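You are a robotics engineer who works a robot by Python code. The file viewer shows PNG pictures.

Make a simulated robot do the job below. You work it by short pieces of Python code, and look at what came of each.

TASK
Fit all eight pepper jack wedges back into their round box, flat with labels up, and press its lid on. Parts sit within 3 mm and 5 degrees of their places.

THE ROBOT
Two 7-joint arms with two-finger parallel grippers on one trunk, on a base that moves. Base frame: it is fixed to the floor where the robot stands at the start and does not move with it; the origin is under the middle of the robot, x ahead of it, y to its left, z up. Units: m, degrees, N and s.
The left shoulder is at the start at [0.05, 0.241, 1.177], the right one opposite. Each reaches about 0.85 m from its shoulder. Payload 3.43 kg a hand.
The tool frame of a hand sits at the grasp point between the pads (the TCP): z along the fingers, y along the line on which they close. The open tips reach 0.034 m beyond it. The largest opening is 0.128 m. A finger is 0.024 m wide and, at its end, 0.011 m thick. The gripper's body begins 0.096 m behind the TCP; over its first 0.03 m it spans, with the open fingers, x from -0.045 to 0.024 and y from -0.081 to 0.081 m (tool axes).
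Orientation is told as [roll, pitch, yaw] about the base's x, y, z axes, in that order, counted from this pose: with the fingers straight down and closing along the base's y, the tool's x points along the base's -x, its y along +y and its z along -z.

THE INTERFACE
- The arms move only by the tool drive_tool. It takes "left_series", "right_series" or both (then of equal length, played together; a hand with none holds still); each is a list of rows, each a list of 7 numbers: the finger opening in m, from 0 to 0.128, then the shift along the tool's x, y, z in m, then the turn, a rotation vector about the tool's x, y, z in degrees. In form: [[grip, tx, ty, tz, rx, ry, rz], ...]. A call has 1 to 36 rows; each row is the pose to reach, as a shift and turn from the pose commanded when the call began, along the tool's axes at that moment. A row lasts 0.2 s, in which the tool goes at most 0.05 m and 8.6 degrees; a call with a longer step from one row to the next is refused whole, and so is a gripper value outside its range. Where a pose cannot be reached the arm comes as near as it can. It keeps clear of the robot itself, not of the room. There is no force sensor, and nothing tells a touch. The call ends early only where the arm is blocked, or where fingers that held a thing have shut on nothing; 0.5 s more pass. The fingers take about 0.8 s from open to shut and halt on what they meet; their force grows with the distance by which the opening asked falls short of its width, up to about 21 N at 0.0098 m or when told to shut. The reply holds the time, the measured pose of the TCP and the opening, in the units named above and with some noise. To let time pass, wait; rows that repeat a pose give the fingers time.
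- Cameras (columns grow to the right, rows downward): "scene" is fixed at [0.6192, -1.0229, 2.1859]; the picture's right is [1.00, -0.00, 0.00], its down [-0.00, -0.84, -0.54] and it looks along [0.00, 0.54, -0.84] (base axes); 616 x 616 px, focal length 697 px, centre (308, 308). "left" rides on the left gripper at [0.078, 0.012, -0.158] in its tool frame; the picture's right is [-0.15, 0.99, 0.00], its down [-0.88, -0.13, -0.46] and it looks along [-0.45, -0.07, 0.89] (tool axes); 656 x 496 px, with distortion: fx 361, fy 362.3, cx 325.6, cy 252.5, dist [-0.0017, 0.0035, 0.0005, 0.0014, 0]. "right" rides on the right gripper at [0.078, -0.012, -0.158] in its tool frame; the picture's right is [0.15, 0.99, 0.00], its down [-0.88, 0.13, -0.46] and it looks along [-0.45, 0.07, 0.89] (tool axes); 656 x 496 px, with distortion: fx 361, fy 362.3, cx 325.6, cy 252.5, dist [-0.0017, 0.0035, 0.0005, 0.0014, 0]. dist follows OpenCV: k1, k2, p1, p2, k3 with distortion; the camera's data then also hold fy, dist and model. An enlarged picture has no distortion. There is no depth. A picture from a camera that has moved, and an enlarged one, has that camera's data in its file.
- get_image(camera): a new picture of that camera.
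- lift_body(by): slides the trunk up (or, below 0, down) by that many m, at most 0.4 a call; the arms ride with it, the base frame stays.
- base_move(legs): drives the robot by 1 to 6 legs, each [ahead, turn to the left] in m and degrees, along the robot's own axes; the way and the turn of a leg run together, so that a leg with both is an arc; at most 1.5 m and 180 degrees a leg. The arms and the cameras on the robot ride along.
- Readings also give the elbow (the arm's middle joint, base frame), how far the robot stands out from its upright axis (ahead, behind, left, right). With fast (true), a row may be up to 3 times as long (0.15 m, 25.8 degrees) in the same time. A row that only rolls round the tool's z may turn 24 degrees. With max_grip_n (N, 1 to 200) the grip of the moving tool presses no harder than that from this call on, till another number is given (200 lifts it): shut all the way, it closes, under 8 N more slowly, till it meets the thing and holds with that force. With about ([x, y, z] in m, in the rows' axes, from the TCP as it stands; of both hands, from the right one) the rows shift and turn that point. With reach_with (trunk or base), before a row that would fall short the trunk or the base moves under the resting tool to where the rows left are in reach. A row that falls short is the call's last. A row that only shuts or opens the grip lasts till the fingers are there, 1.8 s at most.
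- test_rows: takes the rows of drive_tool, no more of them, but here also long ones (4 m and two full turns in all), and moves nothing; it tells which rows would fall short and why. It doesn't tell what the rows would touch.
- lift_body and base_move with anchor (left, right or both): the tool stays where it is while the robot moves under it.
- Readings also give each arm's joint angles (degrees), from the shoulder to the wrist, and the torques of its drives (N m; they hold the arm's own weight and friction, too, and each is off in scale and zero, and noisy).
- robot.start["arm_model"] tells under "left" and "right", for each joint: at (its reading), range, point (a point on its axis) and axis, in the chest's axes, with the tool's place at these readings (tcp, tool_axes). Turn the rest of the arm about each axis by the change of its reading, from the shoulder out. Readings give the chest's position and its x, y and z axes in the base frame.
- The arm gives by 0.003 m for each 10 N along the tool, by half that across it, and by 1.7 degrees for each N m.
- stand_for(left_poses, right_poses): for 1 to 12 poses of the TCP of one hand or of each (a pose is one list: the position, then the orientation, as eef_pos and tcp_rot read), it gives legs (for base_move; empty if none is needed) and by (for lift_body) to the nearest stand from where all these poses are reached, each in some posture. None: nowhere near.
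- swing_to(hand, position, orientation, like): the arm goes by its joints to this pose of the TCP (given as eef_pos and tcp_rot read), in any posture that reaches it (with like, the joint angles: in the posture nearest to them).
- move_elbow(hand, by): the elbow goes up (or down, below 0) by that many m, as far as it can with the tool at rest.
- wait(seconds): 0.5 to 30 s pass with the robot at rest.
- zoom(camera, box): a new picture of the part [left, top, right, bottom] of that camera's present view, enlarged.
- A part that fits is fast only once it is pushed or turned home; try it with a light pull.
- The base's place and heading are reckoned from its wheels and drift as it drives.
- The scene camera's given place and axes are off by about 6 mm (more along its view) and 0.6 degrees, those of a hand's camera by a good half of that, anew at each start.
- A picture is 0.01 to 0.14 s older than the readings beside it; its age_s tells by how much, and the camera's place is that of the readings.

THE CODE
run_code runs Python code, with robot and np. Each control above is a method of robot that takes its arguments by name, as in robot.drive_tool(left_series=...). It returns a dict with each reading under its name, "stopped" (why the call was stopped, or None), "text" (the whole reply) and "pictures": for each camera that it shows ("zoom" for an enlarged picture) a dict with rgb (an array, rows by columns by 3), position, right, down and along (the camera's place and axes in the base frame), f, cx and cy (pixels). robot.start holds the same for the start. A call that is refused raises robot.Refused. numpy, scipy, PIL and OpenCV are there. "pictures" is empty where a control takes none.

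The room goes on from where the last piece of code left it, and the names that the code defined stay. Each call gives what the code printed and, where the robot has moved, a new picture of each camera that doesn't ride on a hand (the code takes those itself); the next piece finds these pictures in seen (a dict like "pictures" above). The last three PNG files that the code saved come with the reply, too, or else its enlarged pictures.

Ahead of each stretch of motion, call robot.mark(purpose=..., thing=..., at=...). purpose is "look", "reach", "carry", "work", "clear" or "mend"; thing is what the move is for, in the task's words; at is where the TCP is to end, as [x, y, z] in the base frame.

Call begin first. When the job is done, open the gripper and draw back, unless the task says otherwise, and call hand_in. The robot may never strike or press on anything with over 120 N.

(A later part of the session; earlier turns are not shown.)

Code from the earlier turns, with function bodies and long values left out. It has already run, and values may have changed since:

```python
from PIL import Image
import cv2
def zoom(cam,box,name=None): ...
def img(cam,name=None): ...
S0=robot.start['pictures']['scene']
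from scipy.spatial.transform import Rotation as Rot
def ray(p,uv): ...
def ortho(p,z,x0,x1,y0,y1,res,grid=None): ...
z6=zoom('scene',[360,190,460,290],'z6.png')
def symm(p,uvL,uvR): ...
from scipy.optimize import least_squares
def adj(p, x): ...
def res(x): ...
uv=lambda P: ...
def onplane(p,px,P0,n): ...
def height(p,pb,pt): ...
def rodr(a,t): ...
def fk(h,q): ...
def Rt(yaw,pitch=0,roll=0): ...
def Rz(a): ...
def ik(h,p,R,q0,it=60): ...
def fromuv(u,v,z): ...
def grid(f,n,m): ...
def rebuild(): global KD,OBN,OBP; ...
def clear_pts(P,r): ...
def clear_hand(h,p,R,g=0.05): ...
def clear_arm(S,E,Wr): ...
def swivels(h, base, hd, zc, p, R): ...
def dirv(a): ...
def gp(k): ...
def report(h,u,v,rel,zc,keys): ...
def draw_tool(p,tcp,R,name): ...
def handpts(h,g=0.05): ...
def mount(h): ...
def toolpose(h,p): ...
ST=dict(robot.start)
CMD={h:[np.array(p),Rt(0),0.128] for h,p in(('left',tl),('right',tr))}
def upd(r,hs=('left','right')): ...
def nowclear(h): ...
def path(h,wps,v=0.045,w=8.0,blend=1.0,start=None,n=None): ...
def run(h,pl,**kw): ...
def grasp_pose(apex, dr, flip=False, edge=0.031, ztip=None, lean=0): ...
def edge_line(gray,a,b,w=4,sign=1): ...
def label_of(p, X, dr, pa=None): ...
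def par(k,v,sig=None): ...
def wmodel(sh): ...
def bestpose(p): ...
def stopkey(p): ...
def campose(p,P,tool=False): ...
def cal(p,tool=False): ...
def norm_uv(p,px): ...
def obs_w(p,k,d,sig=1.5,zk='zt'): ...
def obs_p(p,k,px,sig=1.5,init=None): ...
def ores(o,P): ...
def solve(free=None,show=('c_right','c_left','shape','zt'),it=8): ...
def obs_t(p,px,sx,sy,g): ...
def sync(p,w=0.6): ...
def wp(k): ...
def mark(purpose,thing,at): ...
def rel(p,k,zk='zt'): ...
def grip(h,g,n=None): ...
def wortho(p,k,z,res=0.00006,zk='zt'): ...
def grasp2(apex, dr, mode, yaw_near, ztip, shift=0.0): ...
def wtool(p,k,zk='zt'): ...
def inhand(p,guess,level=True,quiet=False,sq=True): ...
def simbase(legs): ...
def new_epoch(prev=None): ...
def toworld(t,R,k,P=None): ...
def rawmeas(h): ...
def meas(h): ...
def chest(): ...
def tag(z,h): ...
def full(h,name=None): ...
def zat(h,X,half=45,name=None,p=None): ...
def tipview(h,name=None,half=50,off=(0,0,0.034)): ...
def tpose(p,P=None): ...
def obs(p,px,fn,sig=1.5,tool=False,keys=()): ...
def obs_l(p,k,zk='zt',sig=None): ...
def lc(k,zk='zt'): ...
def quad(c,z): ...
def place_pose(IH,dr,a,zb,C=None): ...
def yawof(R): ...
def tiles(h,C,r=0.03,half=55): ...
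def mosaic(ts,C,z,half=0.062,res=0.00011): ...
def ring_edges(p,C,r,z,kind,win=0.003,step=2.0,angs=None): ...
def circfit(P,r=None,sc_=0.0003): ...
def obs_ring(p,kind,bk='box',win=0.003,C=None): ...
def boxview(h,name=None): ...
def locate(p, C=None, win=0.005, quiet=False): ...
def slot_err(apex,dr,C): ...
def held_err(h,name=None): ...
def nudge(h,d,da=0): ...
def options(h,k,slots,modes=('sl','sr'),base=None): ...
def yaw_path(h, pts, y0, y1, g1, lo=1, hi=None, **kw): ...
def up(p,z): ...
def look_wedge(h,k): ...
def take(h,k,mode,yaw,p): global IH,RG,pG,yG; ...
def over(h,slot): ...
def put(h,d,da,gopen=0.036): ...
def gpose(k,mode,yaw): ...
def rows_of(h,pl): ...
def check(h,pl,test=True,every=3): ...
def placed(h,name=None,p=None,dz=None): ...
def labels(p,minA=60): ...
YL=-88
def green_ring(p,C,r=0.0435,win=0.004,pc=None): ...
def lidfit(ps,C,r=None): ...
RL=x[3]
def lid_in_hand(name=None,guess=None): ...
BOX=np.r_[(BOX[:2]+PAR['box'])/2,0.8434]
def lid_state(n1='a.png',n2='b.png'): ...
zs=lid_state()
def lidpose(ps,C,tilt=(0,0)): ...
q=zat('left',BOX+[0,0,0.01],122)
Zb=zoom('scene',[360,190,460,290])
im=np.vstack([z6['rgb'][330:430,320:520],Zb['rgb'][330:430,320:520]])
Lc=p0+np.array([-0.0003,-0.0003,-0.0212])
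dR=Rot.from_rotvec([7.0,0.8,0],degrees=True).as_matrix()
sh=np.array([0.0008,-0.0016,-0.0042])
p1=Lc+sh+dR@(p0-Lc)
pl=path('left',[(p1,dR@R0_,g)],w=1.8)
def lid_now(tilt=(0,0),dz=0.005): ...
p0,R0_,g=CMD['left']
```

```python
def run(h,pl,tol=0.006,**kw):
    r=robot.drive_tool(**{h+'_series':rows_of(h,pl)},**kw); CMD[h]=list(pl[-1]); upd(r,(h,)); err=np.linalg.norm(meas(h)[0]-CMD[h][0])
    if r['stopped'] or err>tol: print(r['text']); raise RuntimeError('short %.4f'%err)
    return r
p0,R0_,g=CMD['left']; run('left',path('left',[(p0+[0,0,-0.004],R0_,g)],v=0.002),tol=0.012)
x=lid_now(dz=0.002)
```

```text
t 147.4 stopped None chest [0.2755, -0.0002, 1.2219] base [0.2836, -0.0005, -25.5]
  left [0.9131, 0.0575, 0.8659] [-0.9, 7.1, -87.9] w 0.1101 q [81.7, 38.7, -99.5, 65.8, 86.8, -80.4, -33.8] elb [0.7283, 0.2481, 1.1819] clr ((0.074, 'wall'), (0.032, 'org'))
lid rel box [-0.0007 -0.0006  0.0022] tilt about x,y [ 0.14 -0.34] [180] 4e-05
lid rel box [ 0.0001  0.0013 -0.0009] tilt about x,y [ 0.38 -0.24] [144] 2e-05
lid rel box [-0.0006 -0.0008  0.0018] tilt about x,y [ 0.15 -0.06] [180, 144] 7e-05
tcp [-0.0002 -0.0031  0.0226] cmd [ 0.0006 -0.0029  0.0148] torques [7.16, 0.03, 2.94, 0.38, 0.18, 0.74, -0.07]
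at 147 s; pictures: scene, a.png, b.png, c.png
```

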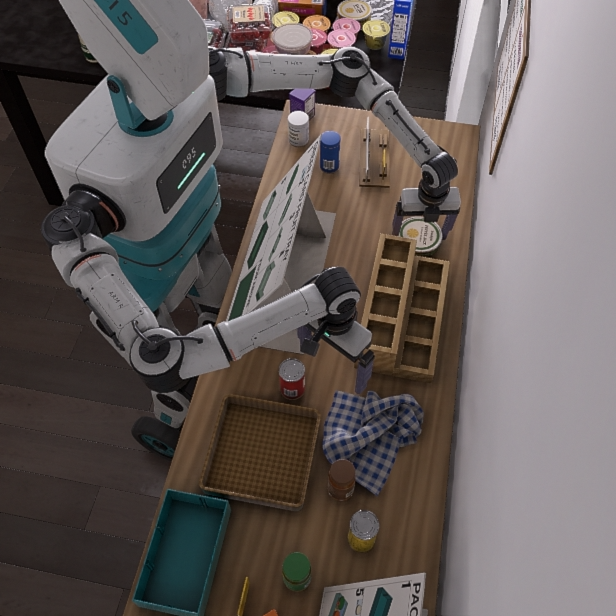

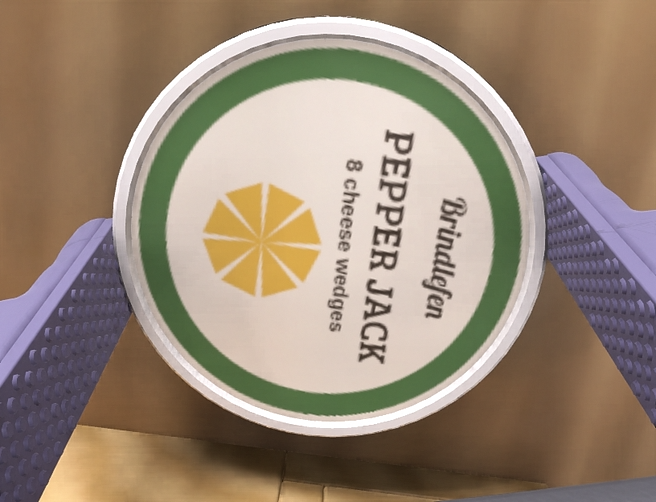

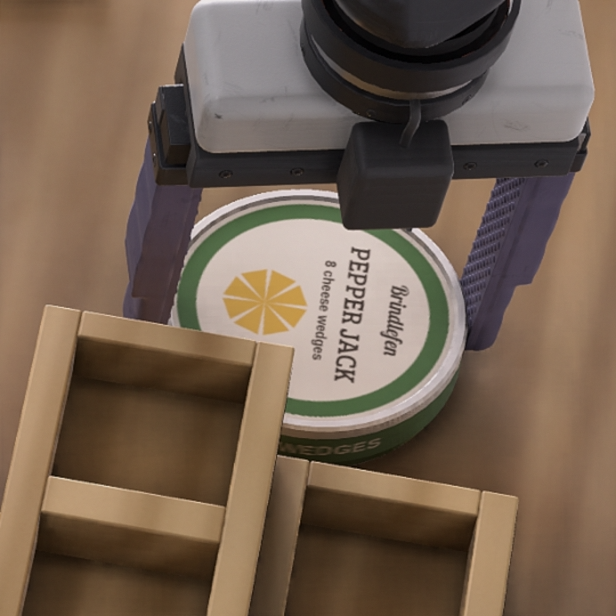

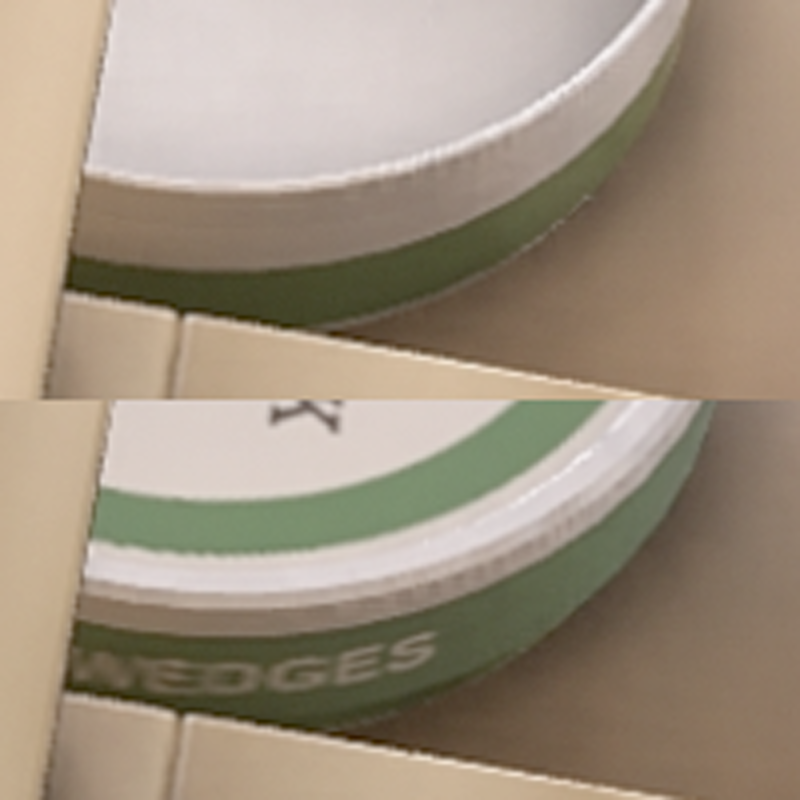

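```python
Zp=zoom('scene',[360,190,460,290])
p0,R0_,g=CMD['left']; mark('work','lid',p0+[0,0,0.0125]); run('left',path('left',[(p0+[-0.0003,0,0.0125],R0_,g)],v=0.0025))
x=lid_now(dz=0.006)
```

```text
t 149.2 stopped None chest [0.2778, -0.0001, 1.2209] base [0.2836, -0.0005, -25.5]
  left [0.912, 0.0597, 0.8694] [-0.9, 7.2, -87.9] w 0.11 q [82.1, 39.4, -99.3, 67.1, 86.6, -81.0, -33.3] elb [0.7303, 0.2528, 1.1869] clr ((0.076, 'wall'), (0.034, 'org'))
lid rel box [-0.0013  0.0011  0.0056] tilt about x,y [ 0.17 -0.12] [180] 3e-05
lid rel box [-0.001   0.003   0.0025] tilt about x,y [ 0.36 -0.01] [146] 2e-05
lid rel box [-0.0014  0.001   0.0051] tilt about x,y [0.04 0.03] [180, 147] 0.0001
tcp [-0.0008 -0.0014  0.0258] cmd [ 0.0003 -0.0029  0.0273] torques [15.19, 0.72, 6.23, -0.5, 0.03, -0.39, -0.22]
at 149 s; pictures: scene, a.png, b.png, c.png
```

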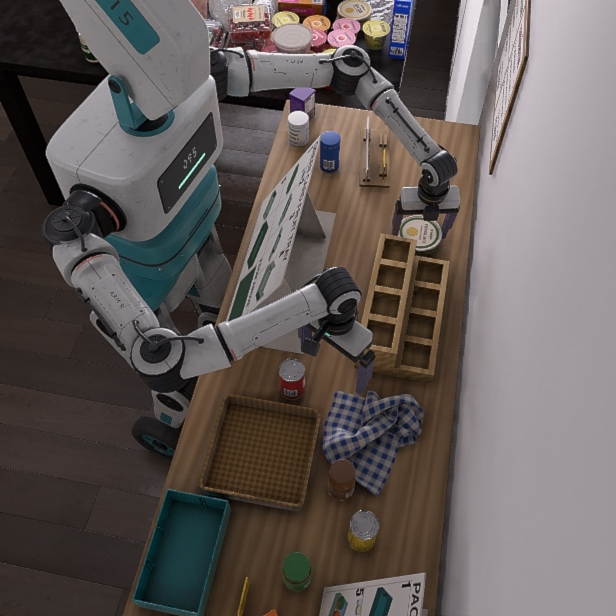

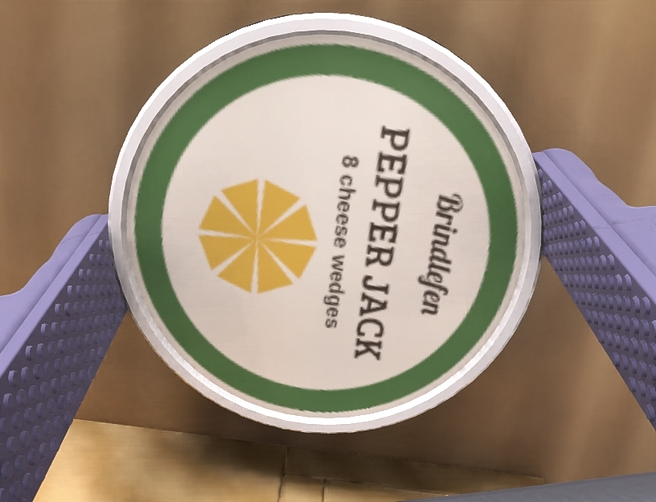

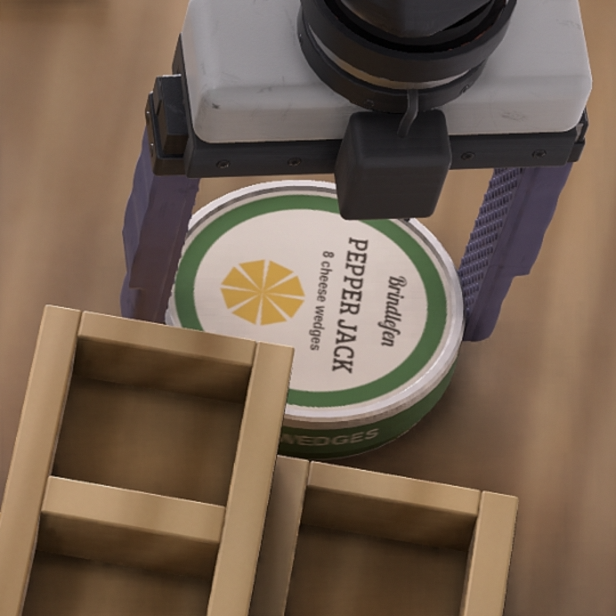

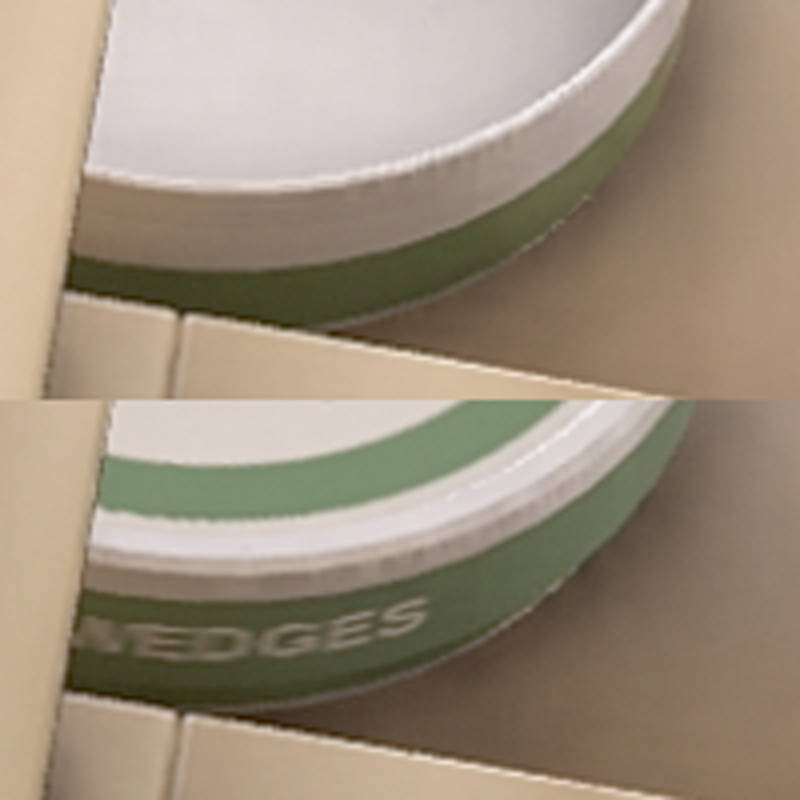

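```python
p0,R0_,g=CMD['left']; mark('work','lid',p0+[0,0,-0.0048]); run('left',path('left',[(p0+[0,0,-0.0048],R0_,g)],v=0.0015))
x=lid_now(dz=0.002); assert x[2]-BOX[2]<0.003
pe=np.array([0.88,0.20,1.03]); mark('clear','lid',pe)
grip('left',0.128)
pl=path('left',[(up(CMD['left'][0],0.92),R0_,0.128),(pe,Rt(YL),0.128)],v=0.04); check('left',pl,every=0); run('left',pl)
zs=zat('scene',BOX,50,'a.png'); lidpose([zs],BOX+[0,0,0.002]); xx=lidfit([zs],BOX+[0,0,0.002],RL)
S2=img('scene'); dd=np.abs(cv2.GaussianBlur(S2['rgb'],(0,0),1).astype(int)-cv2.GaussianBlur(S0['rgb'],(0,0),1)).max(2); Image.fromarray(np.clip(dd*4,0,255).astype(np.uint8)).save('b.png')
Zb=zoom('scene',[360,190,460,290]); im=np.vstack([Zp['rgb'][330:430,320:520],Zb['rgb'][330:430,320:520]])
Image.fromarray(cv2.resize(np.clip(255*(im/255.)**0.6,0,255).astype(np.uint8),None,fx=4,fy=4,interpolation=cv2.INTER_CUBIC)).save('c.png')
```

```text
t 150.7 stopped None chest [0.2773, -0.0001, 1.221] base [0.2836, -0.0005, -25.5]
  left [0.9125, 0.0583, 0.8658] [-1.0, 7.0, -88.0] w 0.11 q [81.6, 39.0, -99.2, 66.4, 86.6, -80.6, -33.5] elb [0.7284, 0.2488, 1.1828] clr ((0.075, 'wall'), (0.033, 'org'))
lid rel box [-0.0011 -0.0001  0.0023] tilt about x,y [-0.01 -0.07] [180] 3e-05
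lid rel box [-0.0005  0.0017 -0.0007] tilt about x,y [0.23 0.01] [144] 2e-05
lid rel box [-0.0011 -0.0003  0.0018] tilt about x,y [-0.04  0.18] [180, 144] 8e-05
tcp [-0.0007 -0.0026  0.0225] cmd [ 0.0003 -0.0029  0.0225] torques [12.88, -0.03, 5.3, -0.65, 0.0, 0.01, -0.13]
t 151.5 stopped None chest [0.2777, -0.0001, 1.2209] base [0.2836, -0.0005, -25.5]
  left [0.9124, 0.0586, 0.8647] [-1.0, 7.0, -88.0] w 0.1284 q [81.5, 39.0, -99.2, 66.4, 86.5, -80.5, -33.5] elb [0.7308, 0.2485, 1.1827] clr ((0.075, 'wall'), (0.03, 'org'))
rows 9 worst arm (0.074, 'wall', 0) hand (0.03, 'org', 0) q end [ 98.  71. -93.  91.  93. -95. -42.]
every row is in reach
t 153.8 stopped None chest [0.2778, -0.0001, 1.2206] base [0.2836, -0.0005, -25.5]
  left [0.8821, 0.2048, 1.0286] [0.0, 0.2, -87.6] w 0.1284 q [97.7, 71.3, -92.0, 90.8, 92.5, -95.4, -42.4] elb [0.6581, 0.4018, 1.2356] clr ((0.144, 'wall'), (0.1, 'rack'))
lid rel box [-0.0006  0.0013 -0.0003] tilt about x,y [0.12 0.07] [150] 2e-05
lid [0.9092 0.0562 0.8442 0.0435] [150] 3e-05
at 154 s; pictures: scene, a.png, b.png, c.png
```

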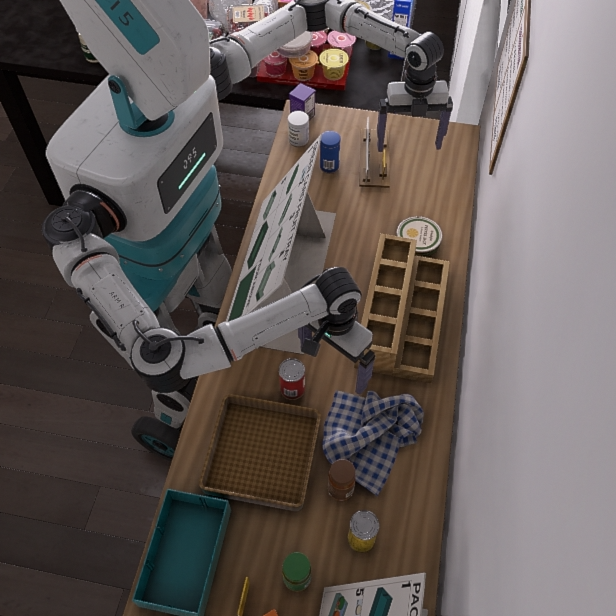

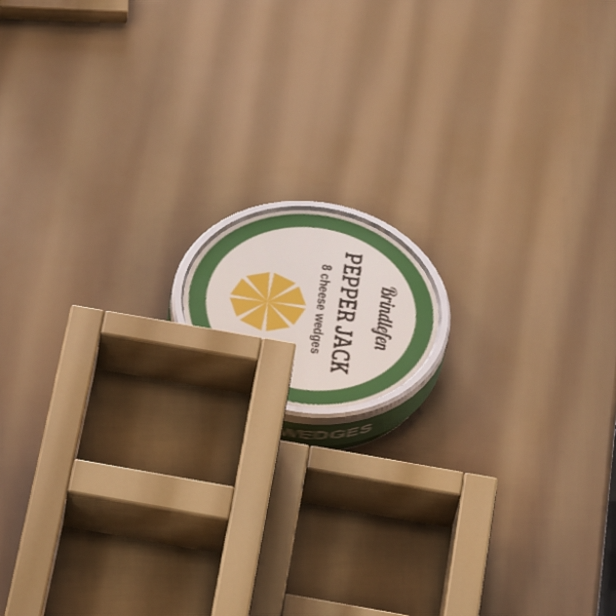

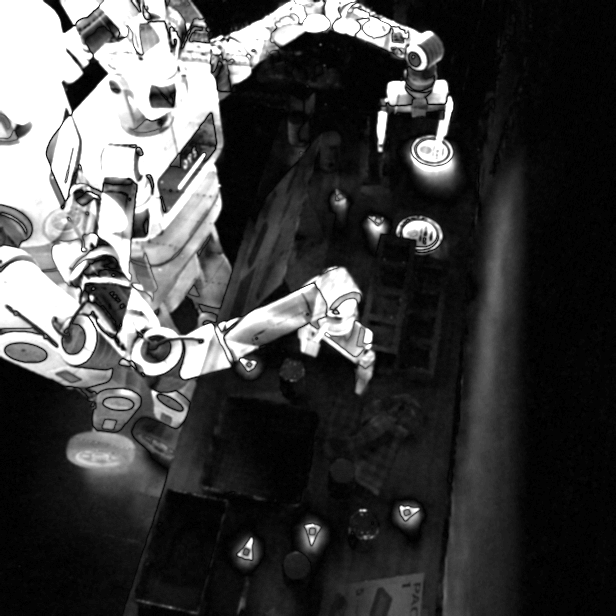

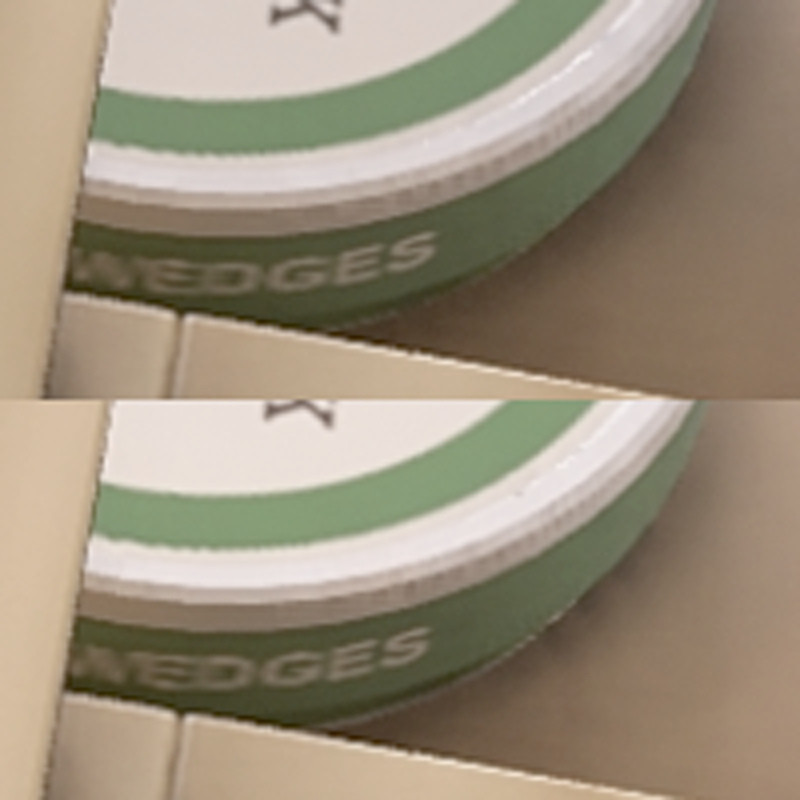

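Request:
hand_in()

```text
Handed in.
```

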